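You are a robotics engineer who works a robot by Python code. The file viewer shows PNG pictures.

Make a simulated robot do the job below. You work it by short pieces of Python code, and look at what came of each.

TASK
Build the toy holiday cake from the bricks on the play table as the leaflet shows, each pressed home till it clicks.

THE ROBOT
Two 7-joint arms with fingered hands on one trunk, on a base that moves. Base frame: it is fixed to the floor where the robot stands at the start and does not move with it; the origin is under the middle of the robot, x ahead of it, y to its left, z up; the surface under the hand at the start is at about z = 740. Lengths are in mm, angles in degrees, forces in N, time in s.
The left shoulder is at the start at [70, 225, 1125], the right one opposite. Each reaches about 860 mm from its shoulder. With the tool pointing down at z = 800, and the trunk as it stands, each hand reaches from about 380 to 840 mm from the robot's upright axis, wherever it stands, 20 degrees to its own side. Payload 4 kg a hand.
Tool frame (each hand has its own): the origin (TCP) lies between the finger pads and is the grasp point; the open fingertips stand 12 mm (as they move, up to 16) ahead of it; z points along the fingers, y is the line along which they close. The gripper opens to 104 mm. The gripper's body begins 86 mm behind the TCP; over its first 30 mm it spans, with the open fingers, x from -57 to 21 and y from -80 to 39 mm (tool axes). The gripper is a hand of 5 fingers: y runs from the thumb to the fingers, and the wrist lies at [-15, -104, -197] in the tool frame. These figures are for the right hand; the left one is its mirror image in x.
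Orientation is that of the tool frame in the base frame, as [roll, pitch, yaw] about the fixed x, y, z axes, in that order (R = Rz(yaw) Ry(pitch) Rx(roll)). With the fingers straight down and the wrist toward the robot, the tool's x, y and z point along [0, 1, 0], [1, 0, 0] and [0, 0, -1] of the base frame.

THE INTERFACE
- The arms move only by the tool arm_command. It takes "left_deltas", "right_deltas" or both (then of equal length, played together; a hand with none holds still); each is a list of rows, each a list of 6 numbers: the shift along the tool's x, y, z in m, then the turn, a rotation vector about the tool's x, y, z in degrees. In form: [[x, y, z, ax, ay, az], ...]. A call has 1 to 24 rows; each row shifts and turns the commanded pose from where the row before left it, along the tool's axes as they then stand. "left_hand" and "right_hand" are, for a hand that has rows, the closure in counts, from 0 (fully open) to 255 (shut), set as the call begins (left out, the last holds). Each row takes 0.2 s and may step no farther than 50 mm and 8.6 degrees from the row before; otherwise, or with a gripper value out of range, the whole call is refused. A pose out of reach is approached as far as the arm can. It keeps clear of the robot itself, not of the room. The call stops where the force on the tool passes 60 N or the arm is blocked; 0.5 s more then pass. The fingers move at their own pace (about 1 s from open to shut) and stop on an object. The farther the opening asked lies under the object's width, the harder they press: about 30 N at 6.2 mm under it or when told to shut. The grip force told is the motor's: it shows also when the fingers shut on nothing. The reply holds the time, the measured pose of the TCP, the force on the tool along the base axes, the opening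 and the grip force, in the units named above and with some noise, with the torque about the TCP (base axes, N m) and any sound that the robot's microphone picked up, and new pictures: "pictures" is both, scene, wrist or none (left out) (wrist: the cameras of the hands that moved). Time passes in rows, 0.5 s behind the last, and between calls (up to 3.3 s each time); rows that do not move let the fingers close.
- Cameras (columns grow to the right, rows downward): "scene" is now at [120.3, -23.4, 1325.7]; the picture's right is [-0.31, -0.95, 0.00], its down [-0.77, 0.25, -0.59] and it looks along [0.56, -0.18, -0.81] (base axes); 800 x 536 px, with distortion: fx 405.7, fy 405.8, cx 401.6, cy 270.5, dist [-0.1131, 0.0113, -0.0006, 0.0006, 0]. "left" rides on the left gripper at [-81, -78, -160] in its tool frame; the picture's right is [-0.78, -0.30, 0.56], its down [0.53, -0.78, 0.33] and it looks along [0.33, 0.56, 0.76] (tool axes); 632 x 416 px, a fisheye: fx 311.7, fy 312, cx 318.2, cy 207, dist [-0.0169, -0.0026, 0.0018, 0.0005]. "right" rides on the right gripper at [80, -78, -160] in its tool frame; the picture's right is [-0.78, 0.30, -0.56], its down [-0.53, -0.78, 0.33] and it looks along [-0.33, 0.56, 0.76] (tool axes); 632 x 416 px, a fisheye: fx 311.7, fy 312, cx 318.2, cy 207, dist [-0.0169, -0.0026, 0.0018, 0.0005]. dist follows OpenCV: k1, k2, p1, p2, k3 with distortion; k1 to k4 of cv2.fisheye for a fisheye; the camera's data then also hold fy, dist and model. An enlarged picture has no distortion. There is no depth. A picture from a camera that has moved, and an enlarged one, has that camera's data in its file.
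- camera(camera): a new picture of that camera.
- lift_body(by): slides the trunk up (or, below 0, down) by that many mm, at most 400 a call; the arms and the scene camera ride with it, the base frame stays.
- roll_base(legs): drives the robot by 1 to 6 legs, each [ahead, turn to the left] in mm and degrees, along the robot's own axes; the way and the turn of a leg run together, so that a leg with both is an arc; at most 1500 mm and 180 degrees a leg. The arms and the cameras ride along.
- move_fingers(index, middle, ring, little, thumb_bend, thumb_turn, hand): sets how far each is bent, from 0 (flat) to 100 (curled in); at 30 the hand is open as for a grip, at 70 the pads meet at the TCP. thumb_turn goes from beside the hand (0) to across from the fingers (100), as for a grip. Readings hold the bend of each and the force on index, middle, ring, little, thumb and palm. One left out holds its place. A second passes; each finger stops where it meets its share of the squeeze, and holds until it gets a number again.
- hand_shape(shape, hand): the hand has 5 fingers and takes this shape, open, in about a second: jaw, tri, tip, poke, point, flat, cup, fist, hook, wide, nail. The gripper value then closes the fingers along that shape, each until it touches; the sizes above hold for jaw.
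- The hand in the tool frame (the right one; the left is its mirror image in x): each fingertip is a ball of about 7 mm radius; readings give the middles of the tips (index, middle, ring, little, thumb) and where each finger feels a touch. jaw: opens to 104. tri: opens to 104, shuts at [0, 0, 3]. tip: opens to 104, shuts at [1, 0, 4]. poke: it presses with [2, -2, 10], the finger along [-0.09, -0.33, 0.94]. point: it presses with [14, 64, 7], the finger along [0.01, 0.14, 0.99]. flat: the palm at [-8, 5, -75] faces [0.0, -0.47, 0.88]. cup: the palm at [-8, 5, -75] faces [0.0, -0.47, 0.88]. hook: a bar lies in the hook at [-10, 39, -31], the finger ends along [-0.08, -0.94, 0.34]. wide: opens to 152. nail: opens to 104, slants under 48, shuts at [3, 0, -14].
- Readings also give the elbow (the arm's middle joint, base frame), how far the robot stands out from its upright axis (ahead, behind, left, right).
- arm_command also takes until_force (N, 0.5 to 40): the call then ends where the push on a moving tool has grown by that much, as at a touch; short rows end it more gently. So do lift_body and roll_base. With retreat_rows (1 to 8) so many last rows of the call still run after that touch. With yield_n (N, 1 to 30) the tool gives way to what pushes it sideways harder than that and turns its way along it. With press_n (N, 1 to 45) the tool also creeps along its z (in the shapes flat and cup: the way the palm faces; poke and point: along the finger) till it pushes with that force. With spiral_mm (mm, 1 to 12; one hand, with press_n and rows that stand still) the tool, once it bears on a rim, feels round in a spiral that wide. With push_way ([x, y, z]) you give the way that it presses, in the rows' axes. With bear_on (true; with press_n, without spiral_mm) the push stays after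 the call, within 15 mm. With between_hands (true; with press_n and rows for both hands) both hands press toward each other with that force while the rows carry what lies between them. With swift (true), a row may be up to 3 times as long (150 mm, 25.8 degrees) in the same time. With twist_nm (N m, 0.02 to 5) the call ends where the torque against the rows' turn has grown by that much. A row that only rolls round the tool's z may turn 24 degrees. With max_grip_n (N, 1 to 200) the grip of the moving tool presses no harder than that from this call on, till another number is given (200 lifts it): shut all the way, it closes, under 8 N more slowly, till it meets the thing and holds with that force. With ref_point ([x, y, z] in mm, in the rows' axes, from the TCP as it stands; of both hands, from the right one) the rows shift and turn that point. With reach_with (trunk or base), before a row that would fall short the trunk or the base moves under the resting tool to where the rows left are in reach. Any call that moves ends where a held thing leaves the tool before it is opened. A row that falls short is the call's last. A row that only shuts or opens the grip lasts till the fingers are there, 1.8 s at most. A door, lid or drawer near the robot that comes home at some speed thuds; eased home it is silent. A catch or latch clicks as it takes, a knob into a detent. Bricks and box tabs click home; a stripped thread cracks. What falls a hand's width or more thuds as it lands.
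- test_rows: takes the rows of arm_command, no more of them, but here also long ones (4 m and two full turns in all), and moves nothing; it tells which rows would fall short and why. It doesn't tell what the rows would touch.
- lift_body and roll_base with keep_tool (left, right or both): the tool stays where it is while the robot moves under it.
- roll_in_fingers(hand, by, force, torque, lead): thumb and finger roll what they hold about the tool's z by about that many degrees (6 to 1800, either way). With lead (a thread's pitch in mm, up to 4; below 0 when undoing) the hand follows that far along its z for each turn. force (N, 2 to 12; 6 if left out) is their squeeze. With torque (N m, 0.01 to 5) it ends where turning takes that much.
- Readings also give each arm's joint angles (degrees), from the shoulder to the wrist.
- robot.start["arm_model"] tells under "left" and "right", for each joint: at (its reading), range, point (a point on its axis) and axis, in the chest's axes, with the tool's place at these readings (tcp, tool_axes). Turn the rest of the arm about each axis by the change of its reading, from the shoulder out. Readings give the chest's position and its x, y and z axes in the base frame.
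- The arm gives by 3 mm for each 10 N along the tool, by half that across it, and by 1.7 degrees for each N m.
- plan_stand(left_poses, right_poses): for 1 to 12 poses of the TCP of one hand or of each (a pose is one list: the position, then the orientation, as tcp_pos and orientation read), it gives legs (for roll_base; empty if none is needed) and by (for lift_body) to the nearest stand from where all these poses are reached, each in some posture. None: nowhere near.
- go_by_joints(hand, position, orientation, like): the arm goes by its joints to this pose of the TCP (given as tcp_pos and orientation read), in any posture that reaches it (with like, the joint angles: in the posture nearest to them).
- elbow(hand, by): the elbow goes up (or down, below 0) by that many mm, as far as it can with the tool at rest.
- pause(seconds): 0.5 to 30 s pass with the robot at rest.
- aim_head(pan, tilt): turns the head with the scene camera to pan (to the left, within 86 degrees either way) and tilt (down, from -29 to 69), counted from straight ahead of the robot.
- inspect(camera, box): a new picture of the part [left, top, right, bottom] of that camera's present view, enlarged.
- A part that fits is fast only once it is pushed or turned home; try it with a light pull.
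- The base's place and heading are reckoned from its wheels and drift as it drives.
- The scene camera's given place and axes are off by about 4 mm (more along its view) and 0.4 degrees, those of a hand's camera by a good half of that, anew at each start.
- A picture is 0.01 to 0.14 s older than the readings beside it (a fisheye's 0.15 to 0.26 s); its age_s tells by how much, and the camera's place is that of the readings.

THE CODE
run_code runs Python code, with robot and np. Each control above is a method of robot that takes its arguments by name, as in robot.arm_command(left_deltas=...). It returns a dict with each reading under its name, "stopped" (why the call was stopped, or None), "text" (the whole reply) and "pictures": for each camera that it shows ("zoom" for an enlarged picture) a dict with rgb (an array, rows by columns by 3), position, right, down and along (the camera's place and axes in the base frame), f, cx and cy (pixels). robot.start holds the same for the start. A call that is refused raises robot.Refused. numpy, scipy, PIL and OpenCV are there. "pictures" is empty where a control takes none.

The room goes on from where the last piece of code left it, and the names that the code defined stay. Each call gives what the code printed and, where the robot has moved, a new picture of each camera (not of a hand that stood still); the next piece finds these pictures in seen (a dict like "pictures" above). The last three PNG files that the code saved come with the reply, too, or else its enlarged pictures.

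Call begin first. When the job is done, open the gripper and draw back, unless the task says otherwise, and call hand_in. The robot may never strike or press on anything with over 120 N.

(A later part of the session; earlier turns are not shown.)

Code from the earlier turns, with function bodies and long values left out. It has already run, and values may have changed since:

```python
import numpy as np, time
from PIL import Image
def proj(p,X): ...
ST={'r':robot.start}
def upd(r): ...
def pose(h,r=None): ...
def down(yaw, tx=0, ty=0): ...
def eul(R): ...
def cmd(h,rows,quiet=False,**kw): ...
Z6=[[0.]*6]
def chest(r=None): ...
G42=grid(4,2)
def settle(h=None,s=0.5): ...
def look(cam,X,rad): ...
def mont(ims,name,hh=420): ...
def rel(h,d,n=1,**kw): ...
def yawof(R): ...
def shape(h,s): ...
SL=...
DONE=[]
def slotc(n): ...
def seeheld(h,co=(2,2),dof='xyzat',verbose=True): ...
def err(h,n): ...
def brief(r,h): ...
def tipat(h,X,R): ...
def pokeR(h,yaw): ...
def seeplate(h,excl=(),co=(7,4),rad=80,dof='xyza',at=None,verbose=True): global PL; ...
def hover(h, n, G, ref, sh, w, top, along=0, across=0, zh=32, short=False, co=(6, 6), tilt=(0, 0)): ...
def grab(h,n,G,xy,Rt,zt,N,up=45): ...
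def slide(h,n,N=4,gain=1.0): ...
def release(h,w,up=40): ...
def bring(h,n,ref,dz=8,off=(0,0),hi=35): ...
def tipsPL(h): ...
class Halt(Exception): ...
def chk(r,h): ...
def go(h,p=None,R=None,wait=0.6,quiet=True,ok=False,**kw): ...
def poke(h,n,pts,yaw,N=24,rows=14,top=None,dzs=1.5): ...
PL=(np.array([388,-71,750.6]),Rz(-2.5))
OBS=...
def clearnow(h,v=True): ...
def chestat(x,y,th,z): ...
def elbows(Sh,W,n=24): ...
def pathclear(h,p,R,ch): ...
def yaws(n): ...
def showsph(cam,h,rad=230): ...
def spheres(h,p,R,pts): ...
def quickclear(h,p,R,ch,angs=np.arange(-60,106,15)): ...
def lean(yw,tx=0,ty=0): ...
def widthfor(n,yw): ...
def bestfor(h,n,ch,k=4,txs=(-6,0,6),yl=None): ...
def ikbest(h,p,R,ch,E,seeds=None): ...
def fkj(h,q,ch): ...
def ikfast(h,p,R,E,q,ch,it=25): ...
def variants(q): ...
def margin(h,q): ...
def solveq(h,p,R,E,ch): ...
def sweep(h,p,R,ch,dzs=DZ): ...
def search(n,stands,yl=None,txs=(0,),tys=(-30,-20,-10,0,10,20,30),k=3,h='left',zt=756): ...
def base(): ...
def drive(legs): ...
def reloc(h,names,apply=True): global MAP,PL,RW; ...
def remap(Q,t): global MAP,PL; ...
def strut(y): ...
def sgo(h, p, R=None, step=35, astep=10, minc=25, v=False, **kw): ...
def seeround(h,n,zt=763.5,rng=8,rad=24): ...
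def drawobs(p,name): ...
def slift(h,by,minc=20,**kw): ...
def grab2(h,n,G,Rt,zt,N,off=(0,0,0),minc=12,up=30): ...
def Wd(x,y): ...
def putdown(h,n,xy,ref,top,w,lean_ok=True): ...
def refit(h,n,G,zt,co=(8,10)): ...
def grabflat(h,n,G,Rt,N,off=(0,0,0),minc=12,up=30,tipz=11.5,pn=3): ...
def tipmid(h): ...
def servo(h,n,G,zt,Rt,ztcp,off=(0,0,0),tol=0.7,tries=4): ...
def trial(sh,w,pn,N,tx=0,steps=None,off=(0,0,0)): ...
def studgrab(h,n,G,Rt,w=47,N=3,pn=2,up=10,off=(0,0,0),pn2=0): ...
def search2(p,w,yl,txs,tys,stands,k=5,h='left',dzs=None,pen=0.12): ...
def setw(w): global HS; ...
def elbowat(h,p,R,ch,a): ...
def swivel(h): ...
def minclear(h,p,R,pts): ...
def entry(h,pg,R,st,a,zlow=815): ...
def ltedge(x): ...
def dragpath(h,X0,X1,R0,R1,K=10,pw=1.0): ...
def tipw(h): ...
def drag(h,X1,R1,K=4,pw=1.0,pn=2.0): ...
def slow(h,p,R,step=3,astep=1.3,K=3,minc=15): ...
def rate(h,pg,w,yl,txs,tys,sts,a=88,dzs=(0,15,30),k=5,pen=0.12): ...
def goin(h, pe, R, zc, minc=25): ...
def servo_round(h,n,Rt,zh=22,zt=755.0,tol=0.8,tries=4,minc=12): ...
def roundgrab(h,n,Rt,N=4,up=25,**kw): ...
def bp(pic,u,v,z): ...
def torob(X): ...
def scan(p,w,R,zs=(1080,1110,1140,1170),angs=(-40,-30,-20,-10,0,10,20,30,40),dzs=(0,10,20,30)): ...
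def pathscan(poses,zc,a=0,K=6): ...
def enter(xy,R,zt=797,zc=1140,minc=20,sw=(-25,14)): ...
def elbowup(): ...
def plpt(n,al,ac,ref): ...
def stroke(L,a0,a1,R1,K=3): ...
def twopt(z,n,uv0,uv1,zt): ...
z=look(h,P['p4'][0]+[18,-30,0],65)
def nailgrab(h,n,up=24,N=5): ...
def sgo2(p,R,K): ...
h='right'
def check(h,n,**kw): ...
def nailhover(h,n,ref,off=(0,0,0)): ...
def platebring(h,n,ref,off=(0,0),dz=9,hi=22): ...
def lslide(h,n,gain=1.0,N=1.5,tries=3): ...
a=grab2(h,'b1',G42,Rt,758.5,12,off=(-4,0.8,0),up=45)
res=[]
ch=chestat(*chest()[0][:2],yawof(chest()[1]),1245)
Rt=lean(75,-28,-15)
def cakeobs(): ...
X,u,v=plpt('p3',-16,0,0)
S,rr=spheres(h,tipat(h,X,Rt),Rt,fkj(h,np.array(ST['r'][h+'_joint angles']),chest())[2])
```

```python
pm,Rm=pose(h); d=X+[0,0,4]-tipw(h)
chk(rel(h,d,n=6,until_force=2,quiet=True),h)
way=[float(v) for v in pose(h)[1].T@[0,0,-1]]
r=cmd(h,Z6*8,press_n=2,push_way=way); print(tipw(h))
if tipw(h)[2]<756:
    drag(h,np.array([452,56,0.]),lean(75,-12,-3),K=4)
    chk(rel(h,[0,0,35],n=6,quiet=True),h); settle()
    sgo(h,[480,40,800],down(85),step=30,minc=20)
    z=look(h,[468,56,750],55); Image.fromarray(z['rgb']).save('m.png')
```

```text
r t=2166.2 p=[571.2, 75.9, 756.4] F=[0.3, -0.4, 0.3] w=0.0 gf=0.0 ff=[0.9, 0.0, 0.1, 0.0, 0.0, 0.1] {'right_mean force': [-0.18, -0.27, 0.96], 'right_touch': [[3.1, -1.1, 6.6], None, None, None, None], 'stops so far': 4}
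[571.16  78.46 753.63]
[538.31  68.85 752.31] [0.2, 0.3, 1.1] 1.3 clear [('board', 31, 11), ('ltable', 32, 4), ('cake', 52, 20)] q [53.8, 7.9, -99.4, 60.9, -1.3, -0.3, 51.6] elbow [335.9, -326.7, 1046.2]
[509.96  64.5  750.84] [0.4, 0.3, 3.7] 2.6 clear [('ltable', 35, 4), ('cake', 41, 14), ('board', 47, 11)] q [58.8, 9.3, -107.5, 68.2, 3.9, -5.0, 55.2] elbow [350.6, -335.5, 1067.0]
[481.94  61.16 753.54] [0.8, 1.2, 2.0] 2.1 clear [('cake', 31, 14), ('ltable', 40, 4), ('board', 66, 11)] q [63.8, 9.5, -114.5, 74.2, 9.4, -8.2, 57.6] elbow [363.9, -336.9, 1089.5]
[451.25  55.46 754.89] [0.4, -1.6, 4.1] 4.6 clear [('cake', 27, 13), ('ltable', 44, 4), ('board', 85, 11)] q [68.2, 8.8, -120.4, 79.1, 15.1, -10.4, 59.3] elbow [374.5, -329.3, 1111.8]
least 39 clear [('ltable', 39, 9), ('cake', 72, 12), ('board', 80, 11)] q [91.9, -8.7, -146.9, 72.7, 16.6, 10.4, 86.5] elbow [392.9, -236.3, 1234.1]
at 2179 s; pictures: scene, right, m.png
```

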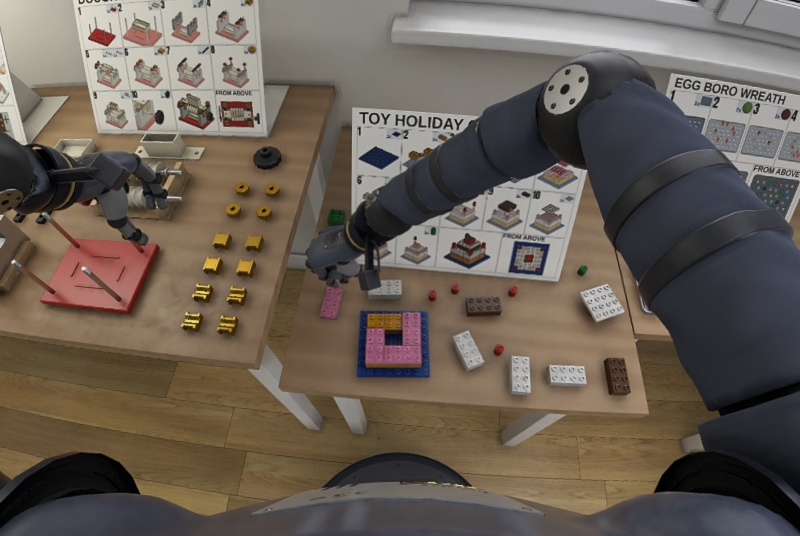

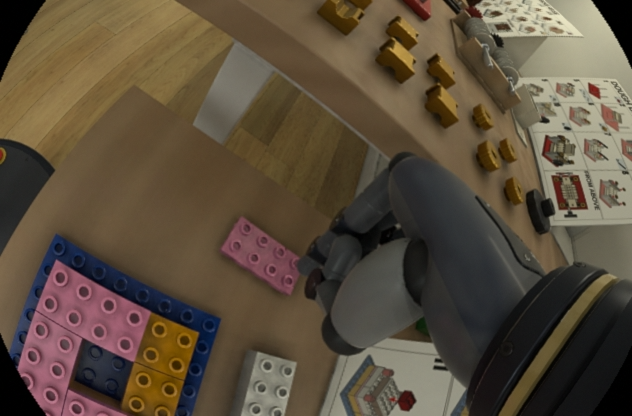

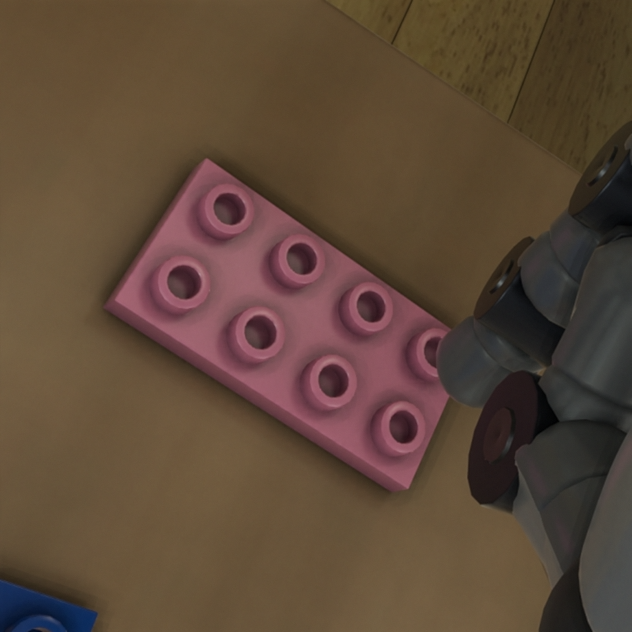

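```python
twopt(z,'p3',[206,245],[418,387],750.7)
sgo(h,[440,-30,850],down(70),step=40)
r=upd(robot.elbow(hand=h,by=-150)); brief(r,h); clearnow(h); print(swivel(h))
```

```text
[466.22  53.21 750.7 ] -8.226084929532147
least 47 clear [('cake', 62, 0), ('stL', 116, 8), ('ltable', 118, 3)] q [102.5, 6.0, -143.1, 102.3, 13.7, -11.3, 95.6] elbow [397.2, -321.1, 1293.3]
r t=2183.8 p=[441.9, -31.0, 849.6] F=[0.2, 1.0, -0.9] w=0.0 gf=0.2 ff=[0.0, 0.0, 0.1, 0.1, 0.1, 0.1] {'stops so far': 4}
clear [('cake', 61, 0), ('stL', 117, 8), ('ltable', 119, 3)] q [72.9, 25.3, -104.1, 102.1, 57.0, -37.5, 20.1] elbow [364.2, -422.7, 1143.2]
88.0
at 2184 s; pictures: scene, right
```

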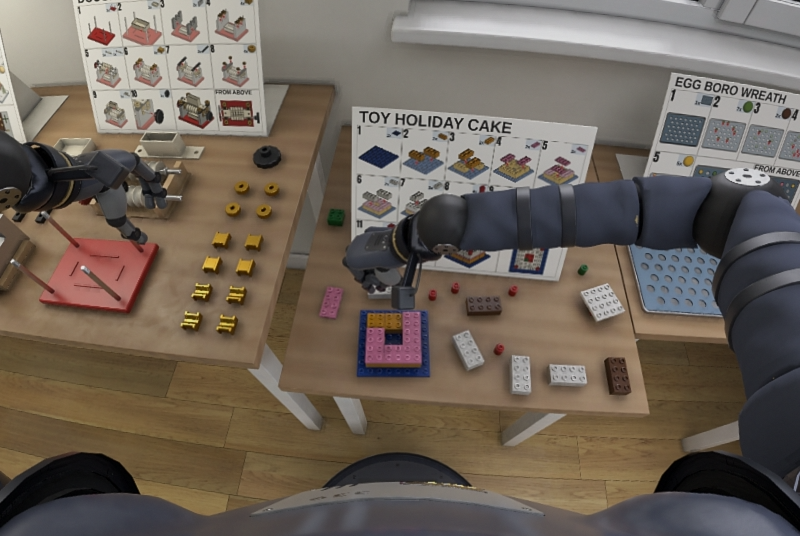

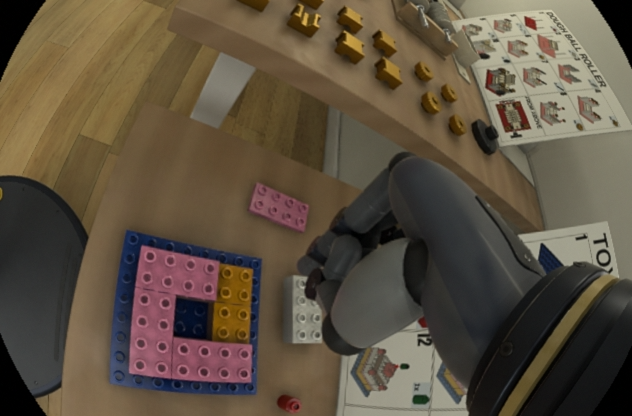

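```python
a0=nailhover(h,'p3',90,off=(-5.5,0,0)); mont([a0],'m.png')
```

```text
clear [('ltable', 22, 3), ('cake', 38, 12), ('lstuff', 65, 3)] q [69.0, 8.0, -106.2, 76.5, 79.6, -30.7, -10.8] elbow [378.0, -329.3, 1115.7]
fit [468.72  52.19 749.71] [ 0.    0.   -8.52] {'n': 172, 'studs': 7, 'mad': 0.03, 'r': 2.9, 'sc': 0.46}
fit [467.76  52.57 752.68] [ 0.    0.   -8.48] {'n': 191, 'studs': 8, 'mad': 0.03, 'r': 2.88, 'sc': 0.5}
  servo [  7.2    0.57 -18.52]
fit [467.13  52.92 751.64] [ 0.    0.   -8.42] {'n': 196, 'studs': 8, 'mad': 0.03, 'r': 2.89, 'sc': 0.5}
  servo [-0.32 -1.69  0.54]
fit [468.77  53.17 751.3 ] [ 0.    0.   -8.57] {'n': 196, 'studs': 8, 'mad': 0.03, 'r': 2.88, 'sc': 0.5}
  servo [-0.49 -0.43  0.7 ]
clear [('ltable', 24, 4), ('cake', 30, 13), ('board', 66, 11)] q [63.9, 4.7, -105.5, 67.0, 83.0, -29.3, -19.0] elbow [366.2, -306.8, 1088.5]
at 2194 s; pictures: scene, right, m.png
```

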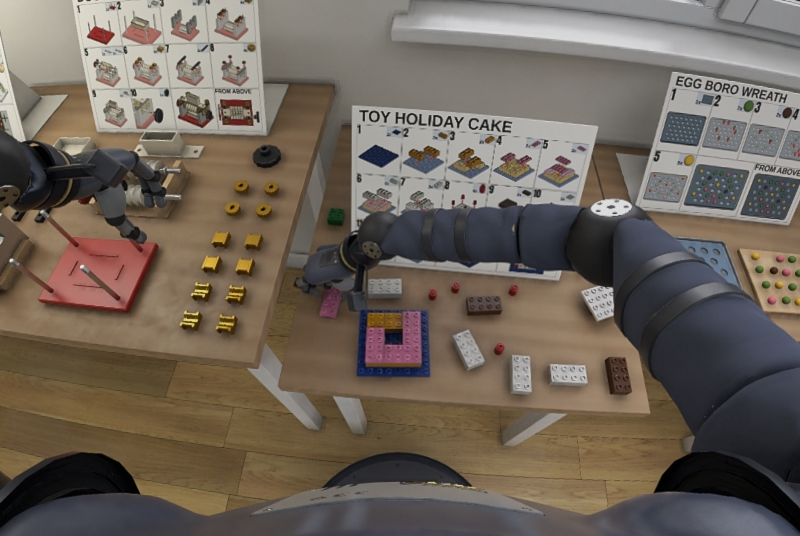

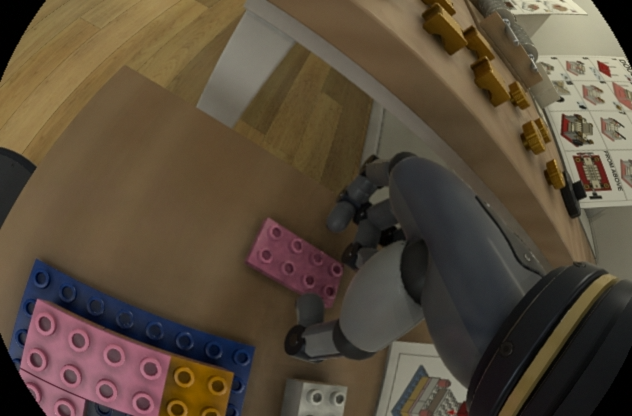

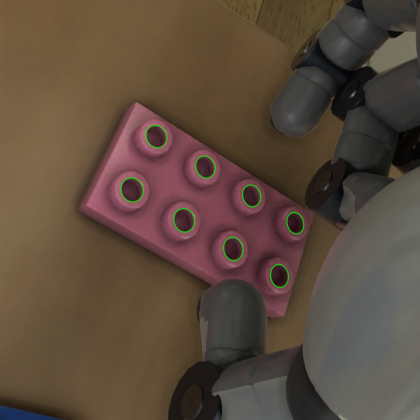

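```python
a=nailgrab(h,'p3',up=36)
a1,b1_,e=platebring(h,'pK',0,off=(0.9,0.9),dz=12,hi=26); tipsPL(h); print(eul(pose(h)[1])); mont([a,a1,b1_],'m.png')
```

```text
r t=2198.8 p=[473.9, 53.4, 734.3] F=[-0.3, 0.2, 4.7] w=41.8 gf=0.0 ff=[4.5, 0.0, 0.0, 0.0, 0.0, 0.1] {'right_mean force': [-0.2, 0.09, 1.43], 'right_touch': [[4.9, 25.1, -6.4], None, None, None, None], 'stops so far': 4}
r t=2201.8 p=[473.9, 54.4, 733.2] F=[0.5, -1.1, 3.1] w=26.0 gf=4.5 ff=[7.2, 0.0, 0.0, 0.0, 6.8, 0.0] {'right_mean force': [0.11, -0.55, 3.34], 'right_touch': [[2.3, 15.5, -10.0], None, None, None, [1.5, -16.5, -10.1]], 'stops so far': 4}
[2.9, 20.2, -14.1] [2.8, -22.0, -15.5]
clear [('cake', 26, 13), ('ltable', 27, 5), ('board', 60, 11)] q [61.3, 3.5, -104.9, 63.3, 84.3, -28.6, -22.8] elbow [359.5, -299.9, 1072.9]
r t=2204.8 p=[475.8, 54.0, 769.4] F=[-0.4, 0.7, 0.2] w=25.2 gf=4.6 ff=[5.2, 0.1, 0.0, 0.0, 5.1, 0.1] {'right_mean force': [0.09, -0.01, 0.02], 'right_touch': [[0.8, 15.5, -9.7], None, None, None, [0.3, -17.1, -8.7]], 'stops so far': 4}
held in tool [  7.07  -0.88 -16.02] rpy [-0.33 -4.44 -7.83] (6, 0.02)
plate z 785.3920974393974
plate [389.27 -67.21 751.03] yaw 0.55 moved [ 0.59  0.72 -0.63] 33 0.04
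pK off xyz [-0.71  1.99 24.2 ] yaw -0.68 lean [-1.88  5.62]
pK off xyz [ 0.38  0.31 11.13] yaw -0.06 lean [-0.09 -0.02]
pK off xyz [ 1.58  0.52 12.  ] yaw -0.07 lean [-0.14 -0.03]
pK off xyz [ 1.62  0.6  12.75] yaw -0.11 lean [0.39 0.24]
index [54.34 12.03 35.41] thumb [12.73 11.73 38.26]
[-177.19999999999996, -9.699999999999994, 90.0]
at 2215 s; pictures: scene, right, m.png
```

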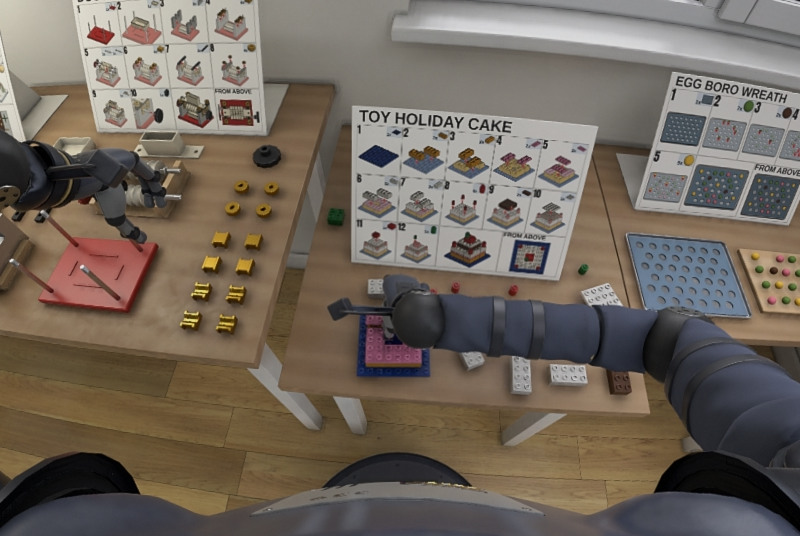

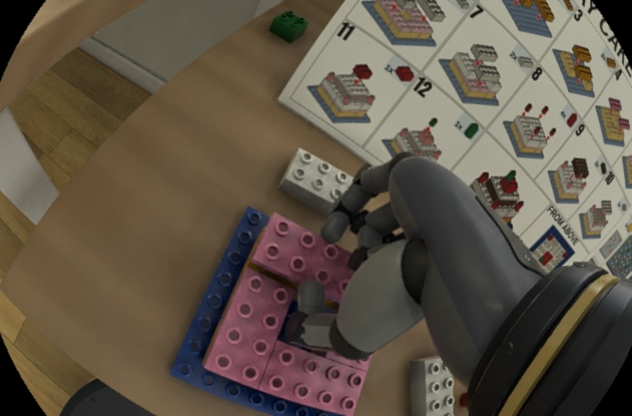

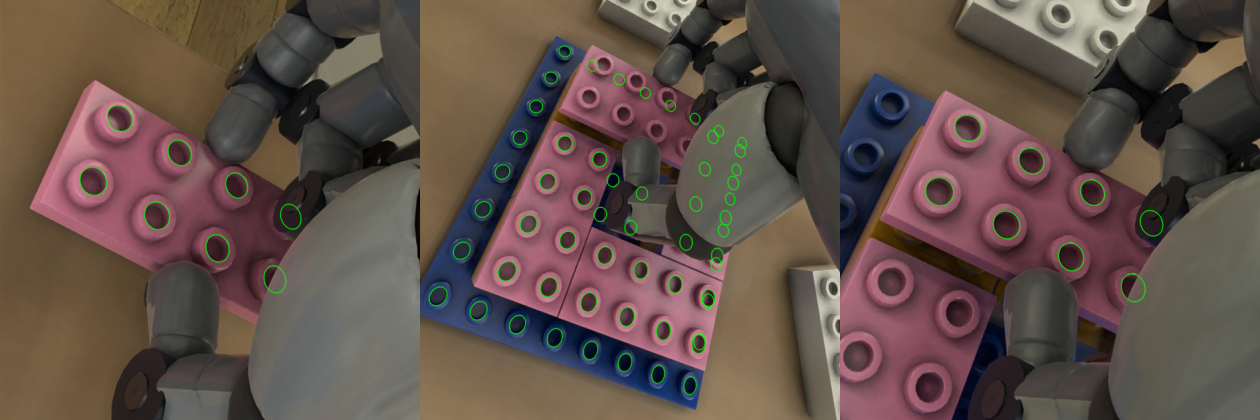

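```python
r=rel(h,[0,0,-11],n=14,until_force=1.5); settle()
a1=seeplate(h,['pK']); b1_=seeheld(h); e=err(h,'pK')
if e[2]<5.5 and (np.hypot(e[0],e[1])>0.6 or abs(e[3])>0.8): a1,b1_,e=lslide(h,'pK')
mont([a1,b1_],'m.png')
```

```text
r t=2218.3 p=[423.7, -54.6, 766.3] F=[-0.4, -0.4, 1.1] w=25.9 gf=5.4 ff=[5.4, 0.1, 0.1, 0.0, 6.1, 0.0] STOP=stopped in row 12 (right hand): the force on the tool changed by as much as was asked; the {'right_touch': [[-1.3, 13.7, -8.6], None, None, None, [-0.2, -16.9, -7.4]], 'stops so far': 4}
plate [389.63 -67.69 751.81] yaw 0.67 moved [-0.7  -0.82  1.34] 33 0.05
held in tool [  7.74  -2.37 -14.6 ] rpy [  2.38  -0.37 -88.38] (6, 0.02)
pK off xyz [0.63 1.96 4.68] yaw 0.95 lean [-2.39  0.33]
pK off xyz [0.63 1.96 4.68] yaw 0.95 lean [-2.39  0.33]
r t=2220.6 p=[423.1, -57.3, 764.6] F=[0.0, -1.3, 2.6] w=25.8 gf=4.7 ff=[5.7, 0.0, 0.1, 0.0, 6.5, 0.0] {'right_mean force': [-0.16, 0.47, 1.68], 'right_touch': [[-1.2, 14.5, -8.9], None, None, None, [-0.8, -17.1, -7.6]], 'stops so far': 4}
plate [389.65 -68.24 751.1 ] yaw 0.52 moved [ 0.03 -0.56 -0.72] 35 0.08
held in tool [  7.67  -0.98 -14.74] rpy [ -0.86  -0.15 -90.91] (6, 0.01)
pK off xyz [ 1.44 -0.32  3.76] yaw -1.43 lean [0.86 0.13]
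pK off xyz [ 1.44 -0.32  3.76] yaw -1.43 lean [0.86 0.13]
r t=2222.9 p=[422.0, -55.9, 765.0] F=[-0.1, -0.6, 1.6] w=25.5 gf=4.5 ff=[5.7, 0.0, 0.0, 0.1, 6.3, 0.0] {'right_mean force': [0.05, -0.45, 1.66], 'right_touch': [[-1.0, 15.3, -8.8], None, None, None, [-0.8, -16.9, -7.8]], 'stops so far': 4}
plate [389.63 -66.99 751.78] yaw 0.39 moved [-0.02  1.25  0.69] 35 0.08
held in tool [  7.58  -1.09 -14.71] rpy [ -0.39   0.04 -89.58] (6, 0.02)
pK off xyz [ 0.11 -0.17  3.44] yaw 0.03 lean [ 0.39 -0.04]
at 2223 s; pictures: scene, right, m.png
```

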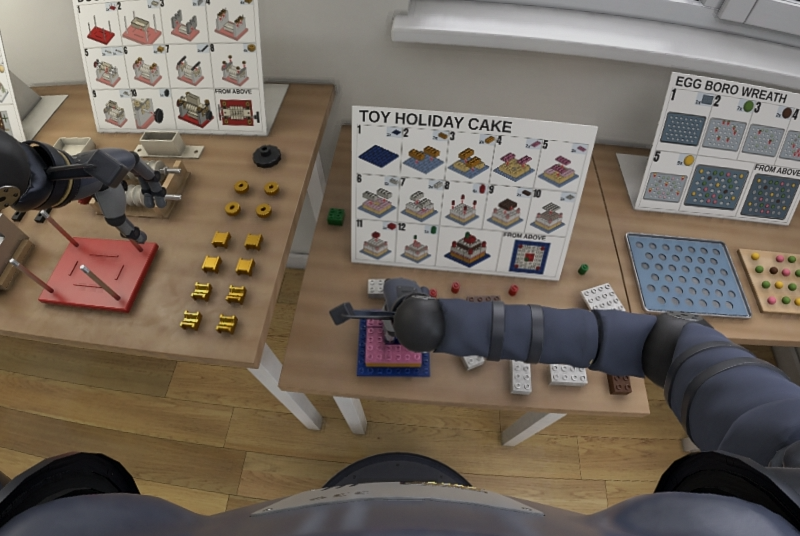

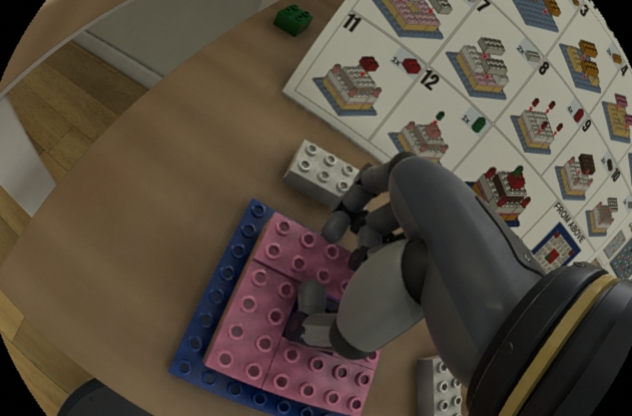

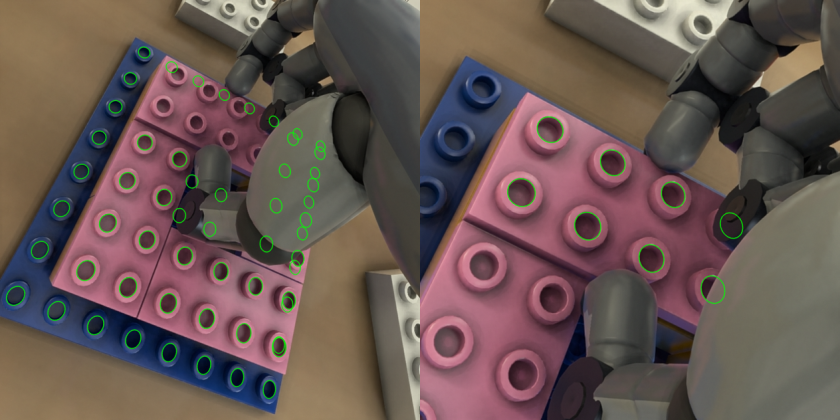

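```python
release(h,37,up=50); a0=check(h,'pK',dz=3)
print(poke(h,'pK',[(0,0)],45,N=28)); 
go(h,pose(h)[0]+[30,-30,15],None); a=check(h,'pK'); mont([a0,a],'m.png')
```

```text
plate [389.59 -67.68 752.35] yaw 0.38 moved [-0.04 -0.68  0.57] 36 0.05
pK seat [ 0.04 -0.16  3.44] yaw 0.12 lean [-0.19 -0.45] (7, 0.03) (18, 0.06)
index [32.03 18.03 30.61] thumb [19.32  5.68 71.43]
r t=2237.4 p=[423.2, -53.4, 780.6] F=[-1.2, -7.3, 27.4] w=0.1 gf=0.0 ff=[27.3, 0.0, 0.0, 0.0, 0.0, 0.0] {'right_mean force': [-1.04, -5.05, 24.34], 'right_touch': [[0.7, 2.8, 9.1], None, None, None, None], 'heard': 'click', 'stops so far': 4}
['click']
plate [395.8  -63.39 751.63] yaw 0.54 moved [6.38 4.7  1.14] 44 0.07
pK seat [ 0.09  0.07 -0.07] yaw 0.10 lean [-0.22  0.05] (8, 0.03) (22, 0.05)
at 2242 s; pictures: scene, right, m.png
```

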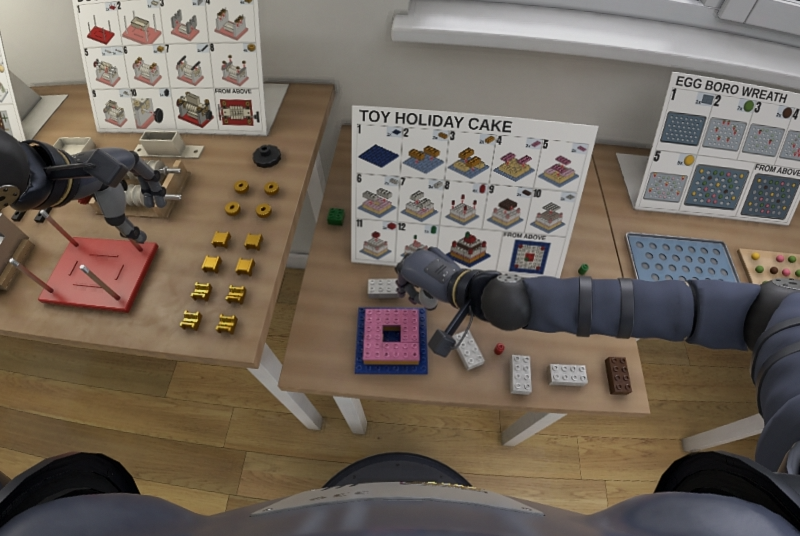

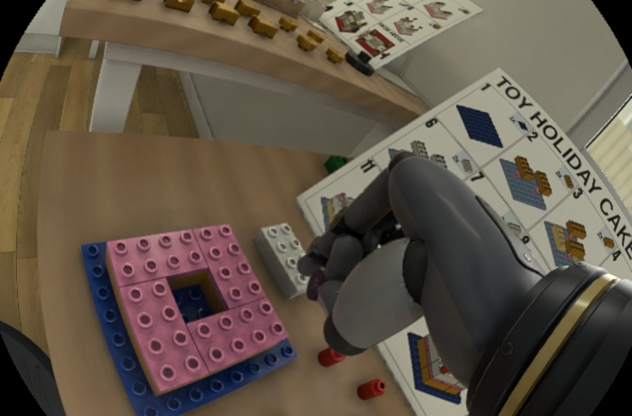

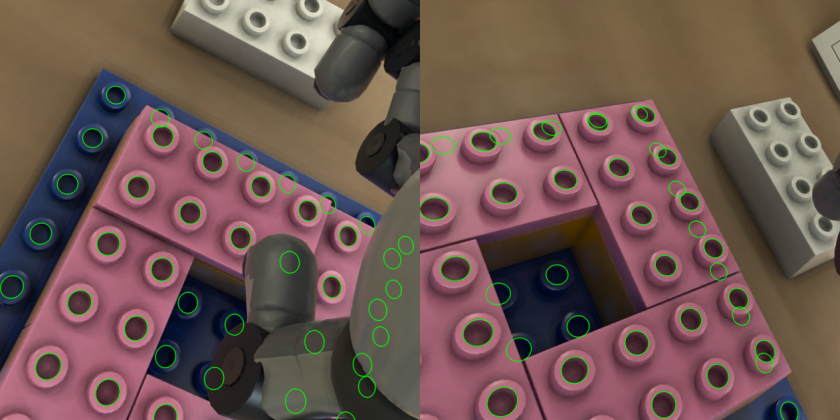

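```python
DONE.append('pK'); cakeobs()
def pullplate(h,n,o,d,yaw=45):
    Rp=pokeR(h,yaw); X=PL[0]+PL[1]@(slotc(n)+[o[0],o[1],2.6])
    go(h,tipat(h,X+[0,0,25],Rp),Rp,step=15); seeplate(h,verbose=False); X=PL[0]+PL[1]@(slotc(n)+[o[0],o[1],2.6])
    pm,Rm=pose(h); chk(rel(h,tipat(h,X+[0,0,4],Rm)-pm,n=4,quiet=True),h); cmd(h,Z6*6,press_n=2.5,quiet=True)
    pm,Rm=pose(h); rows=[[float(v) for v in Rm.T@np.r_[d,0]/1000/8]+[0,0,0]]*8
    cmd(h,rows,press_n=2.5); chk(rel(h,[0,0,35],n=6,quiet=True),h); settle()
    global PLL; PLL=None
pullplate(h,'pF',(0,0),[-13,-8]); PL=(PL[0]+[-12,-7,0],PL[1]); go(h,pose(h)[0]+[40,-10,15],None); a=seeplate(h); mont([a],'m.png')
```

```text
r t=2248.8 p=[350.6, -93.3, 780.8] F=[2.4, 1.7, 3.4] w=0.1 gf=0.1 ff=[3.2, 0.1, 0.1, 0.0, 0.0, 0.0] {'right_touch': [[2.4, 0.1, 9.2], None, None, None, None], 'stops so far': 4}
plate [379.28 -73.94 750.64] yaw 0.74 moved [-2.03 -2.99 -1.55] 49 0.06
at 2252 s; pictures: scene, right, m.png
```

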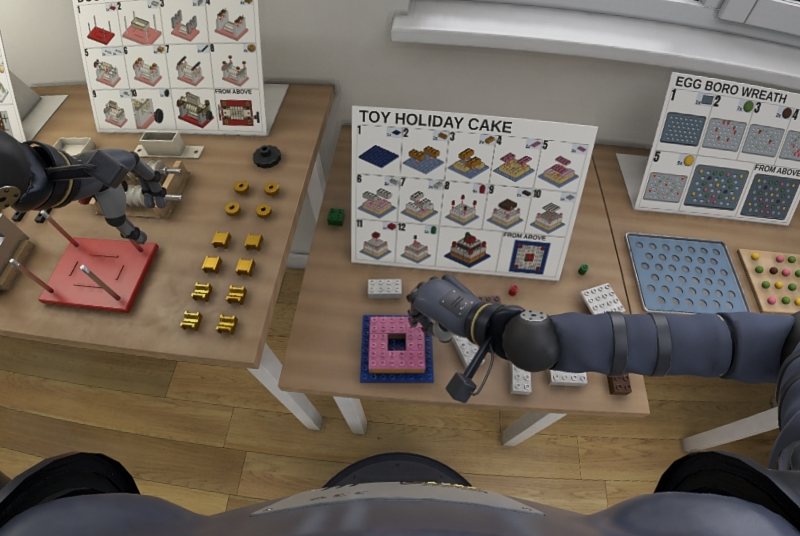

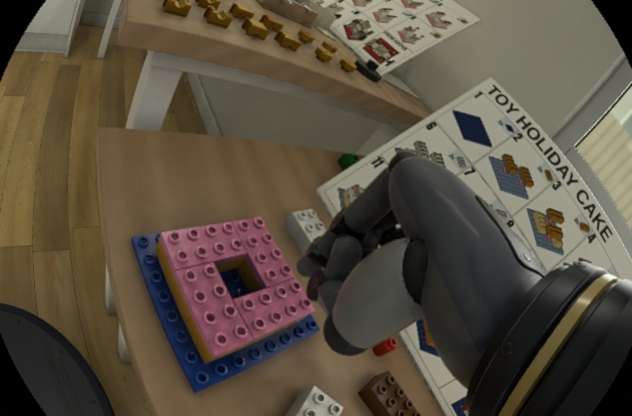

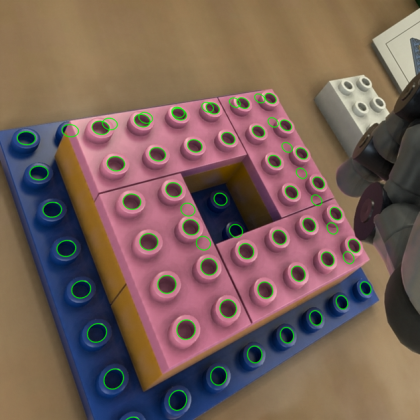

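```python
go(h,[420,-260,880],down(10)); upd(robot.lift_body(by=1300-chest()[0][2])); settle(); shape(h,'tri')
r=robot.aim_head(pan=-10,tilt=45); pic=r['pictures']['scene']
pts=np.array([[711,14,1005],[677,-401,1005],[530,-392,742],[561,25,742.]]); uv=proj(pic,pts); print(uv)
x0,y0_,x1,y1=uv[:,0].min(),uv[:,1].min(),uv[:,0].max(),uv[:,1].max(); xm=(x0+x1)/2; ym=y0_+(y1-y0_)*0.42
z1=robot.inspect(camera='scene',box=[int(x0),int(ym),int(xm+5),int(y1)])['pictures']['zoom']['rgb']; z2=robot.inspect(camera='scene',box=[int(xm-15),int(ym),int(x1),int(y1)])['pictures']['zoom']['rgb']
mont([z1,z2],'m.png',hh=700); robot.aim_head(pan=0,tilt=58);
```

```text
[[296.1  252.46]
 [514.09 241.36]
 [509.23 378.95]
 [313.13 393.99]]
at 2260 s; pictures: scene, right, left
```

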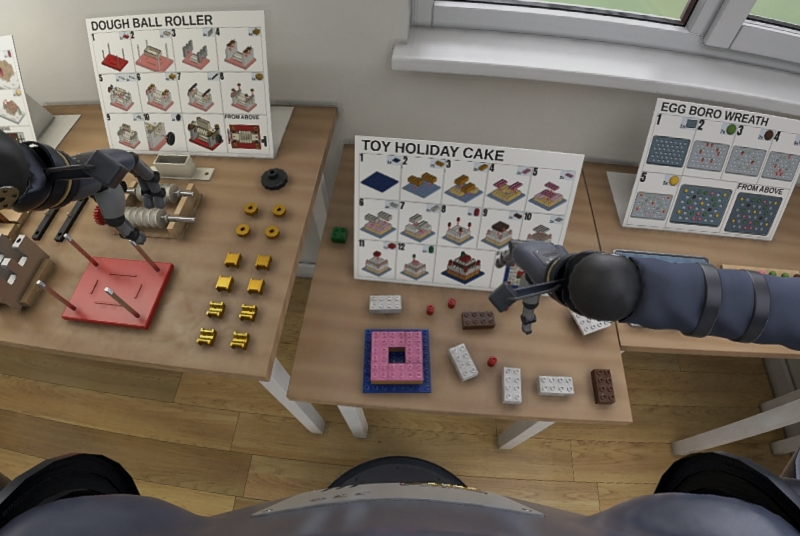

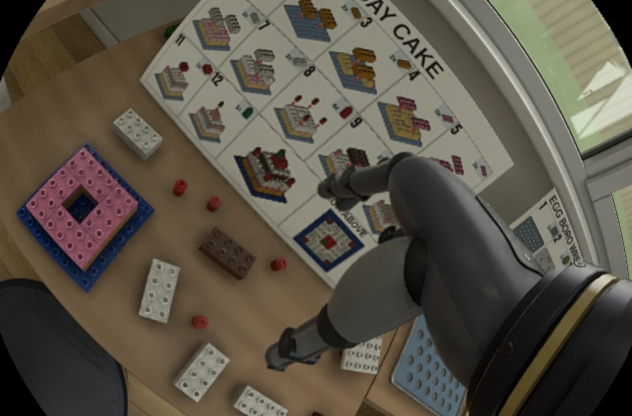

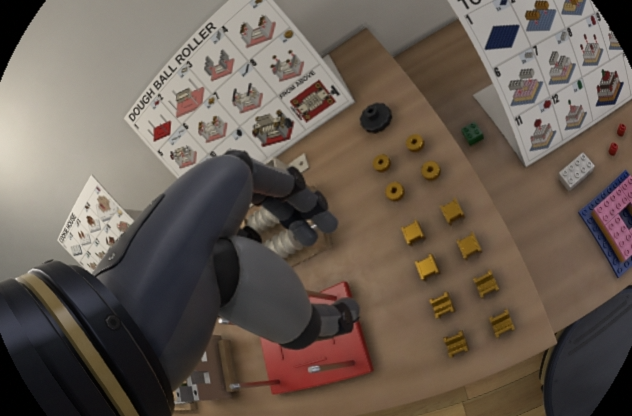

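```python
print(z1.shape,z2.shape); Image.fromarray(z1).save('l1.png'); Image.fromarray(z2).save('l2.png')
```

```text
(538, 800, 3) (538, 800, 3)
at 2260 s; pictures: l1.png, l2.png
```

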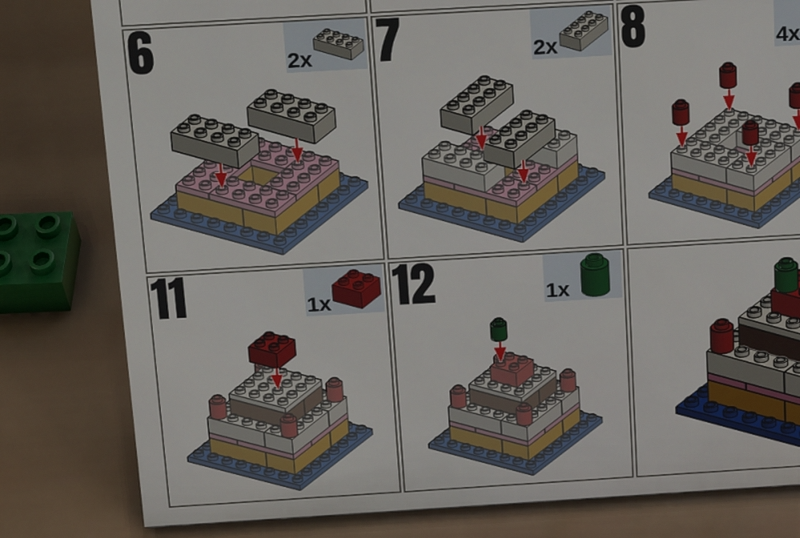

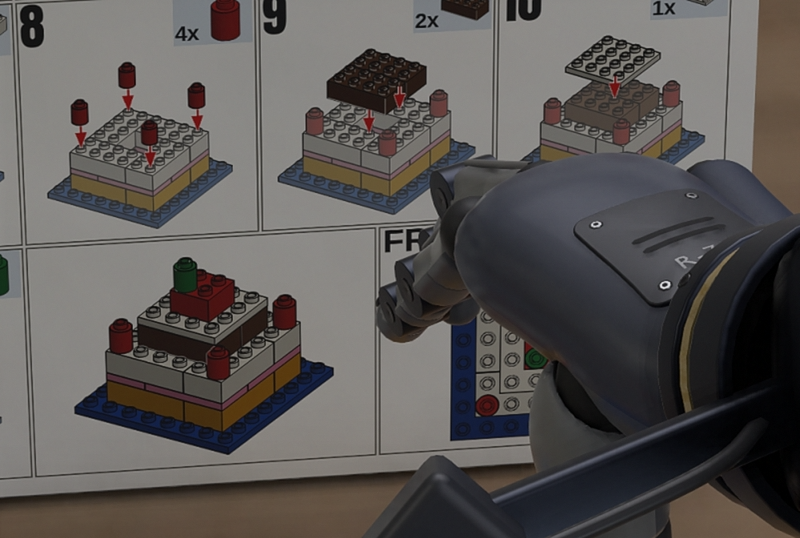

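```python
SAFE=860; setw(43)
def lower(h,n,N=3.5):
    e=err(h,n)
    if e[2]>12:
        r=rel(h,[0,0,-(e[2]-8.5)],n=int(e[2]/1.5),until_force=3,quiet=True); settle()
        a1=seeplate(h,[n],verbose=False); b1_=seeheld(h,verbose=False); e=err(h,n)
        if r['stopped'] and e[2]>6: brief(r,h); raise Halt('touched high')
    r=rel(h,[0,0,-(e[2]-1.5)],n=9,until_force=2.5,quiet=True); settle()
    a1=seeplate(h,[n],verbose=False); b1_=seeheld(h,verbose=False); e=err(h,n)
    for k in range(4):
        if np.hypot(e[0],e[1])<0.6 and abs(e[3])<0.8 and e[2]<3.8: break
        a1,b1_,e=slide(h,n,N=N,gain=1.1)
    return a1,b1_,e
xy,Rt,a=hover(h,'w4',G42,0,'tri',43,763.5); clearnow(h)
a=grab(h,'w4',G42,xy,Rt,759.3,20)
a1,b1_,e=bring(h,'wA',0,dz=8,hi=35); a1,b1_,e=lower(h,'wA'); mont([a,a1,b1_],'m.png')
```

```text
fit [ 326.1  -372.94  763.97] [ 0.    0.   86.69] {'n': 185, 'studs': 8, 'mad': 0.03, 'r': 2.89, 'sc': 0.49}
clear [('board', 164, 0), ('stR', 228, 5), ('cake', 244, 20)] q [33.2, 69.7, -98.1, 120.8, -13.4, -54.9, 104.7] elbow [146.0, -605.8, 1188.6]
r t=2267.7 p=[325.9, -373.0, 760.0] F=[-0.5, 0.4, 0.5] w=27.8 gf=19.9 ff=[9.1, 9.4, 0.0, 0.1, 18.4, 0.0] {'right_mean force': [-0.33, -0.03, 0.01], 'right_touch': [[8.7, 16.7, 2.9], [-9.4, 16.1, 3.6], None, None, [0.2, -14.6, 3.8]], 'stops so far': 4}
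r t=2269.2 p=[324.0, -374.0, 804.5] F=[-0.2, 0.6, -0.4] w=26.7 gf=20.4 ff=[9.4, 9.5, 0.0, 0.0, 19.0, 0.1] {'right_touch': [[8.1, 17.6, 2.8], [-9.6, 16.1, 3.8], None, None, [0.3, -14.8, 3.2]], 'stops so far': 4}
held in tool [-0.4   0.93 -4.38] rpy [ 1.21  0.78 84.08] (6, 0.01)
plate [378.24 -73.31 751.37] yaw 0.93 moved [-1.05  0.63  0.74] 25 0.05
wA off xyz [ 0.83 -1.85 34.36] yaw 1.13 lean [ 0.09 -0.04]
wA off xyz [ 0.18 -0.15  7.79] yaw 0.06 lean [0.06 0.17]
wA off xyz [ 0.18 -0.15  7.79] yaw 0.06 lean [0.06 0.17]
wA off xyz [0.08 0.12 3.31] yaw -0.19 lean [0.03 0.38]
at 2280 s; pictures: scene, right, m.png
```

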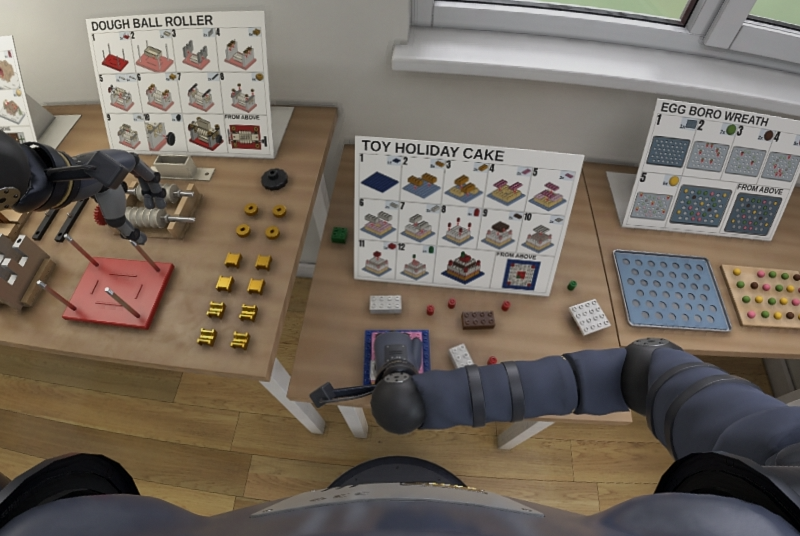

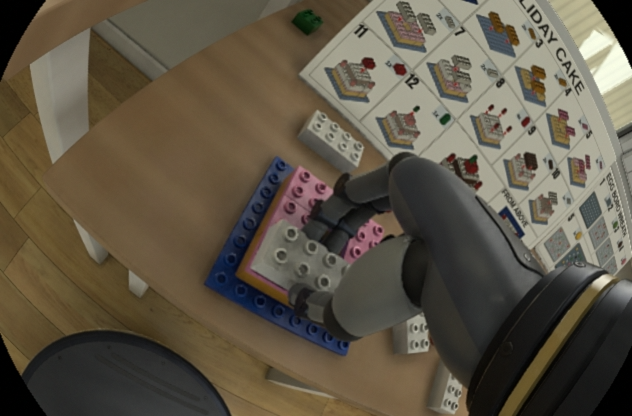

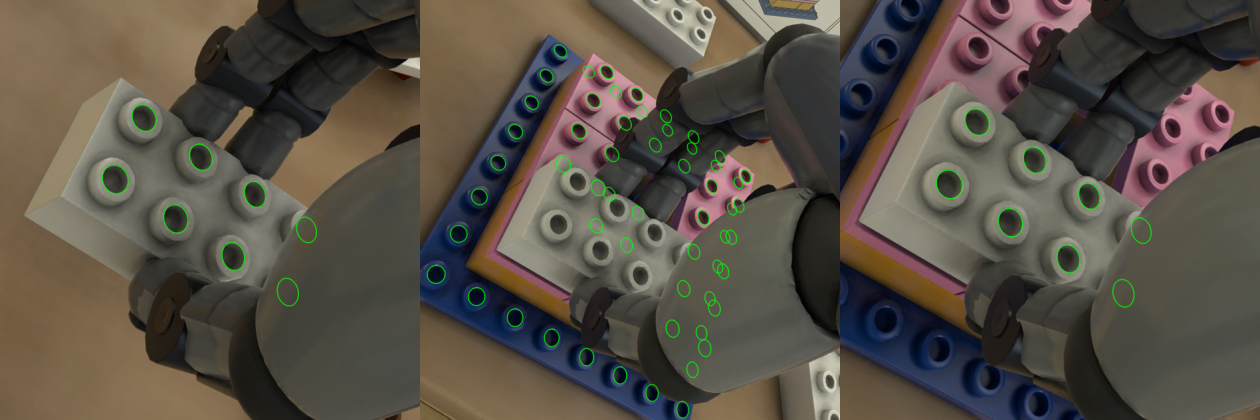

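```python
r=cmd(h,Z6*12,press_n=22); heard=r.get('heard')
chk(rel(h,[0,0,2],n=2,quiet=True),h); release(h,43,up=45); go(h,pose(h)[0]+[15,-25,0],None); a=check(h,'wA'); mont([a],'m.png')
```

```text
r t=2282.1 p=[344.7, -57.8, 789.6] F=[-2.6, -3.6, 22.3] w=27.8 gf=20.3 ff=[9.7, 10.7, 0.1, 0.0, 23.0, 0.0] {'right_mean force': [-1.75, -2.85, 18.22], 'right_touch': [[7.8, 16.2, 3.1], [-9.1, 15.5, 3.2], None, None, [-1.2, -15.8, 2.0]], 'heard': 'click', 'stops so far': 4}
plate [377.41 -73.03 751.61] yaw 1.61 moved [0.22 1.77 1.21] 38 0.04
wA seat [ 0.05  0.03 -0.15] yaw 0.06 lean [-0.04  0.22] (8, 0.02) (35, 0.04)
at 2288 s; pictures: scene, right, m.png
```

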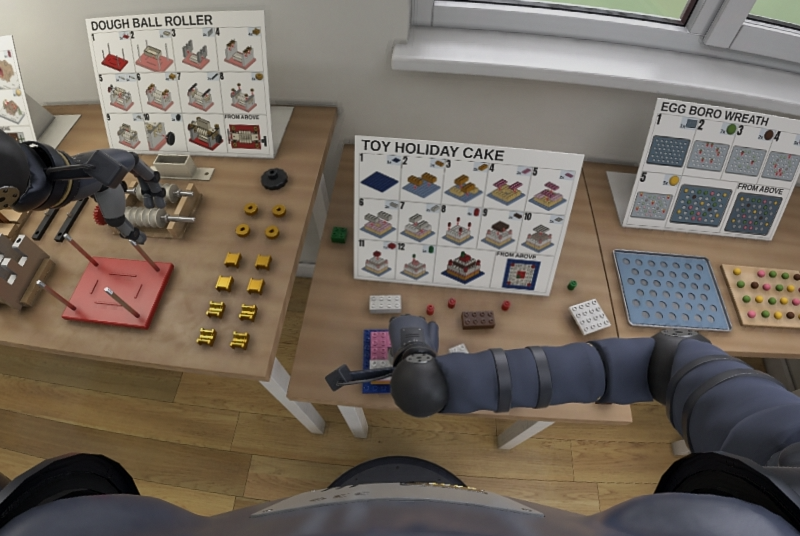

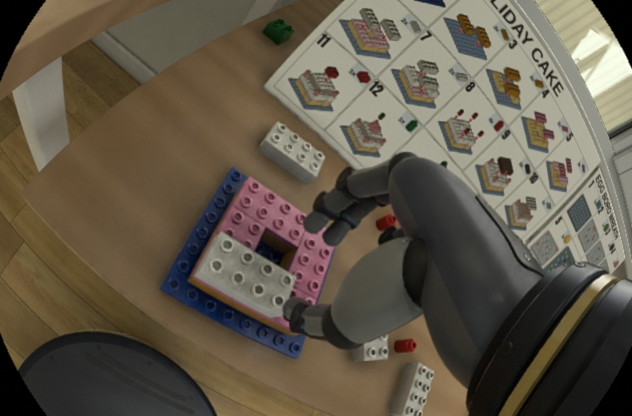

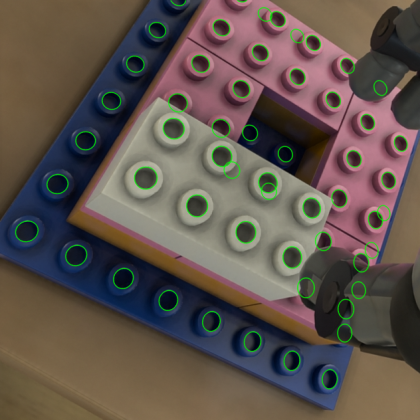

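```python
DONE.append('wA'); cakeobs()
xy,Rt,a=hover(h,'w1',G42,0,'tri',43,763.5); clearnow(h)
ch=chest(); pg=np.r_[xy,759.3]; print(minclear(h,pg,Rt,elbowat(h,pg,Rt,ch,swivel(h))))
a=grab(h,'w1',G42,xy,Rt,759.3,20)
a1,b1_,e=bring(h,'wC',0,dz=8,hi=35); a1,b1_,e=lower(h,'wC'); mont([a,a1,b1_],'m.png')
```

```text
fit [496.97 -49.55 763.86] [  0.     0.   -88.28] {'n': 193, 'studs': 8, 'mad': 0.02, 'r': 2.9, 'sc': 0.5}
clear [('cake', 25, 12), ('board', 40, 0), ('stL', 84, 7)] q [44.1, 12.0, -86.6, 82.9, 8.6, -70.8, 83.4] elbow [300.8, -348.7, 1065.1]
(np.float64(11.4), 'cake', 13)
r t=2297.4 p=[495.9, -49.4, 758.2] F=[0.4, -0.2, -0.3] w=24.7 gf=19.9 ff=[9.1, 9.6, 0.0, 0.0, 18.7, 0.0] {'right_mean force': [0.03, -0.2, 0.12], 'right_touch': [[7.8, 15.0, 3.9], [-8.0, 15.2, 3.5], None, None, [-0.3, -17.2, 2.7]], 'stops so far': 4}
r t=2298.9 p=[497.1, -48.3, 803.1] F=[-0.4, 0.4, -0.3] w=24.6 gf=20.1 ff=[9.0, 10.0, 0.1, 0.0, 19.0, 0.0] {'right_touch': [[9.3, 14.8, 3.7], [-8.0, 15.1, 3.6], None, None, [-0.1, -17.2, 3.9]], 'stops so far': 4}
held in tool [-0.11 -0.83 -5.5 ] rpy [ -0.37  -0.72 -88.42] (6, 0.01)
plate [378.97 -71.55 750.75] yaw 1.65 moved [ 1.56  1.48 -0.86] 43 0.06
wC off xyz [-1.7  -0.19 35.72] yaw -1.32 lean [0.21 0.1 ]
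wC off xyz [ 1.34 -1.35  7.91] yaw -0.04 lean [-0.15  0.33]
wC off xyz [-0.59 -0.01  8.78] yaw -0.02 lean [-0.1  -0.18]
wC off xyz [-0.59 -0.01  8.78] yaw -0.02 lean [-0.1  -0.18]
wC off xyz [ 0.03 -1.56  4.06] yaw 0.90 lean [0.23 0.09]
wC off xyz [ 0.03 -1.56  4.06] yaw 0.90 lean [0.23 0.09]
r t=2310.7 p=[412.4, -84.8, 793.0] F=[0.4, -1.1, 3.1] w=25.2 gf=19.7 ff=[9.7, 9.4, 0.1, 0.0, 19.1, 0.0] {'right_mean force': [0.16, -0.75, 2.66], 'right_touch': [[7.7, 15.1, 4.3], [-8.5, 14.8, 4.0], None, None, [-1.3, -17.3, 2.6]], 'stops so far': 4}
plate [378.91 -70.97 750.54] yaw 1.76 moved [0.33 0.88 0.06] 42 0.06
held in tool [-1.13 -0.85 -5.77] rpy [ -0.14  -0.36 -88.41] (6, 0.01)
wC off xyz [ 0.12 -0.1   3.39] yaw -0.17 lean [0.14 0.36]
at 2311 s; pictures: scene, right, m.png
```

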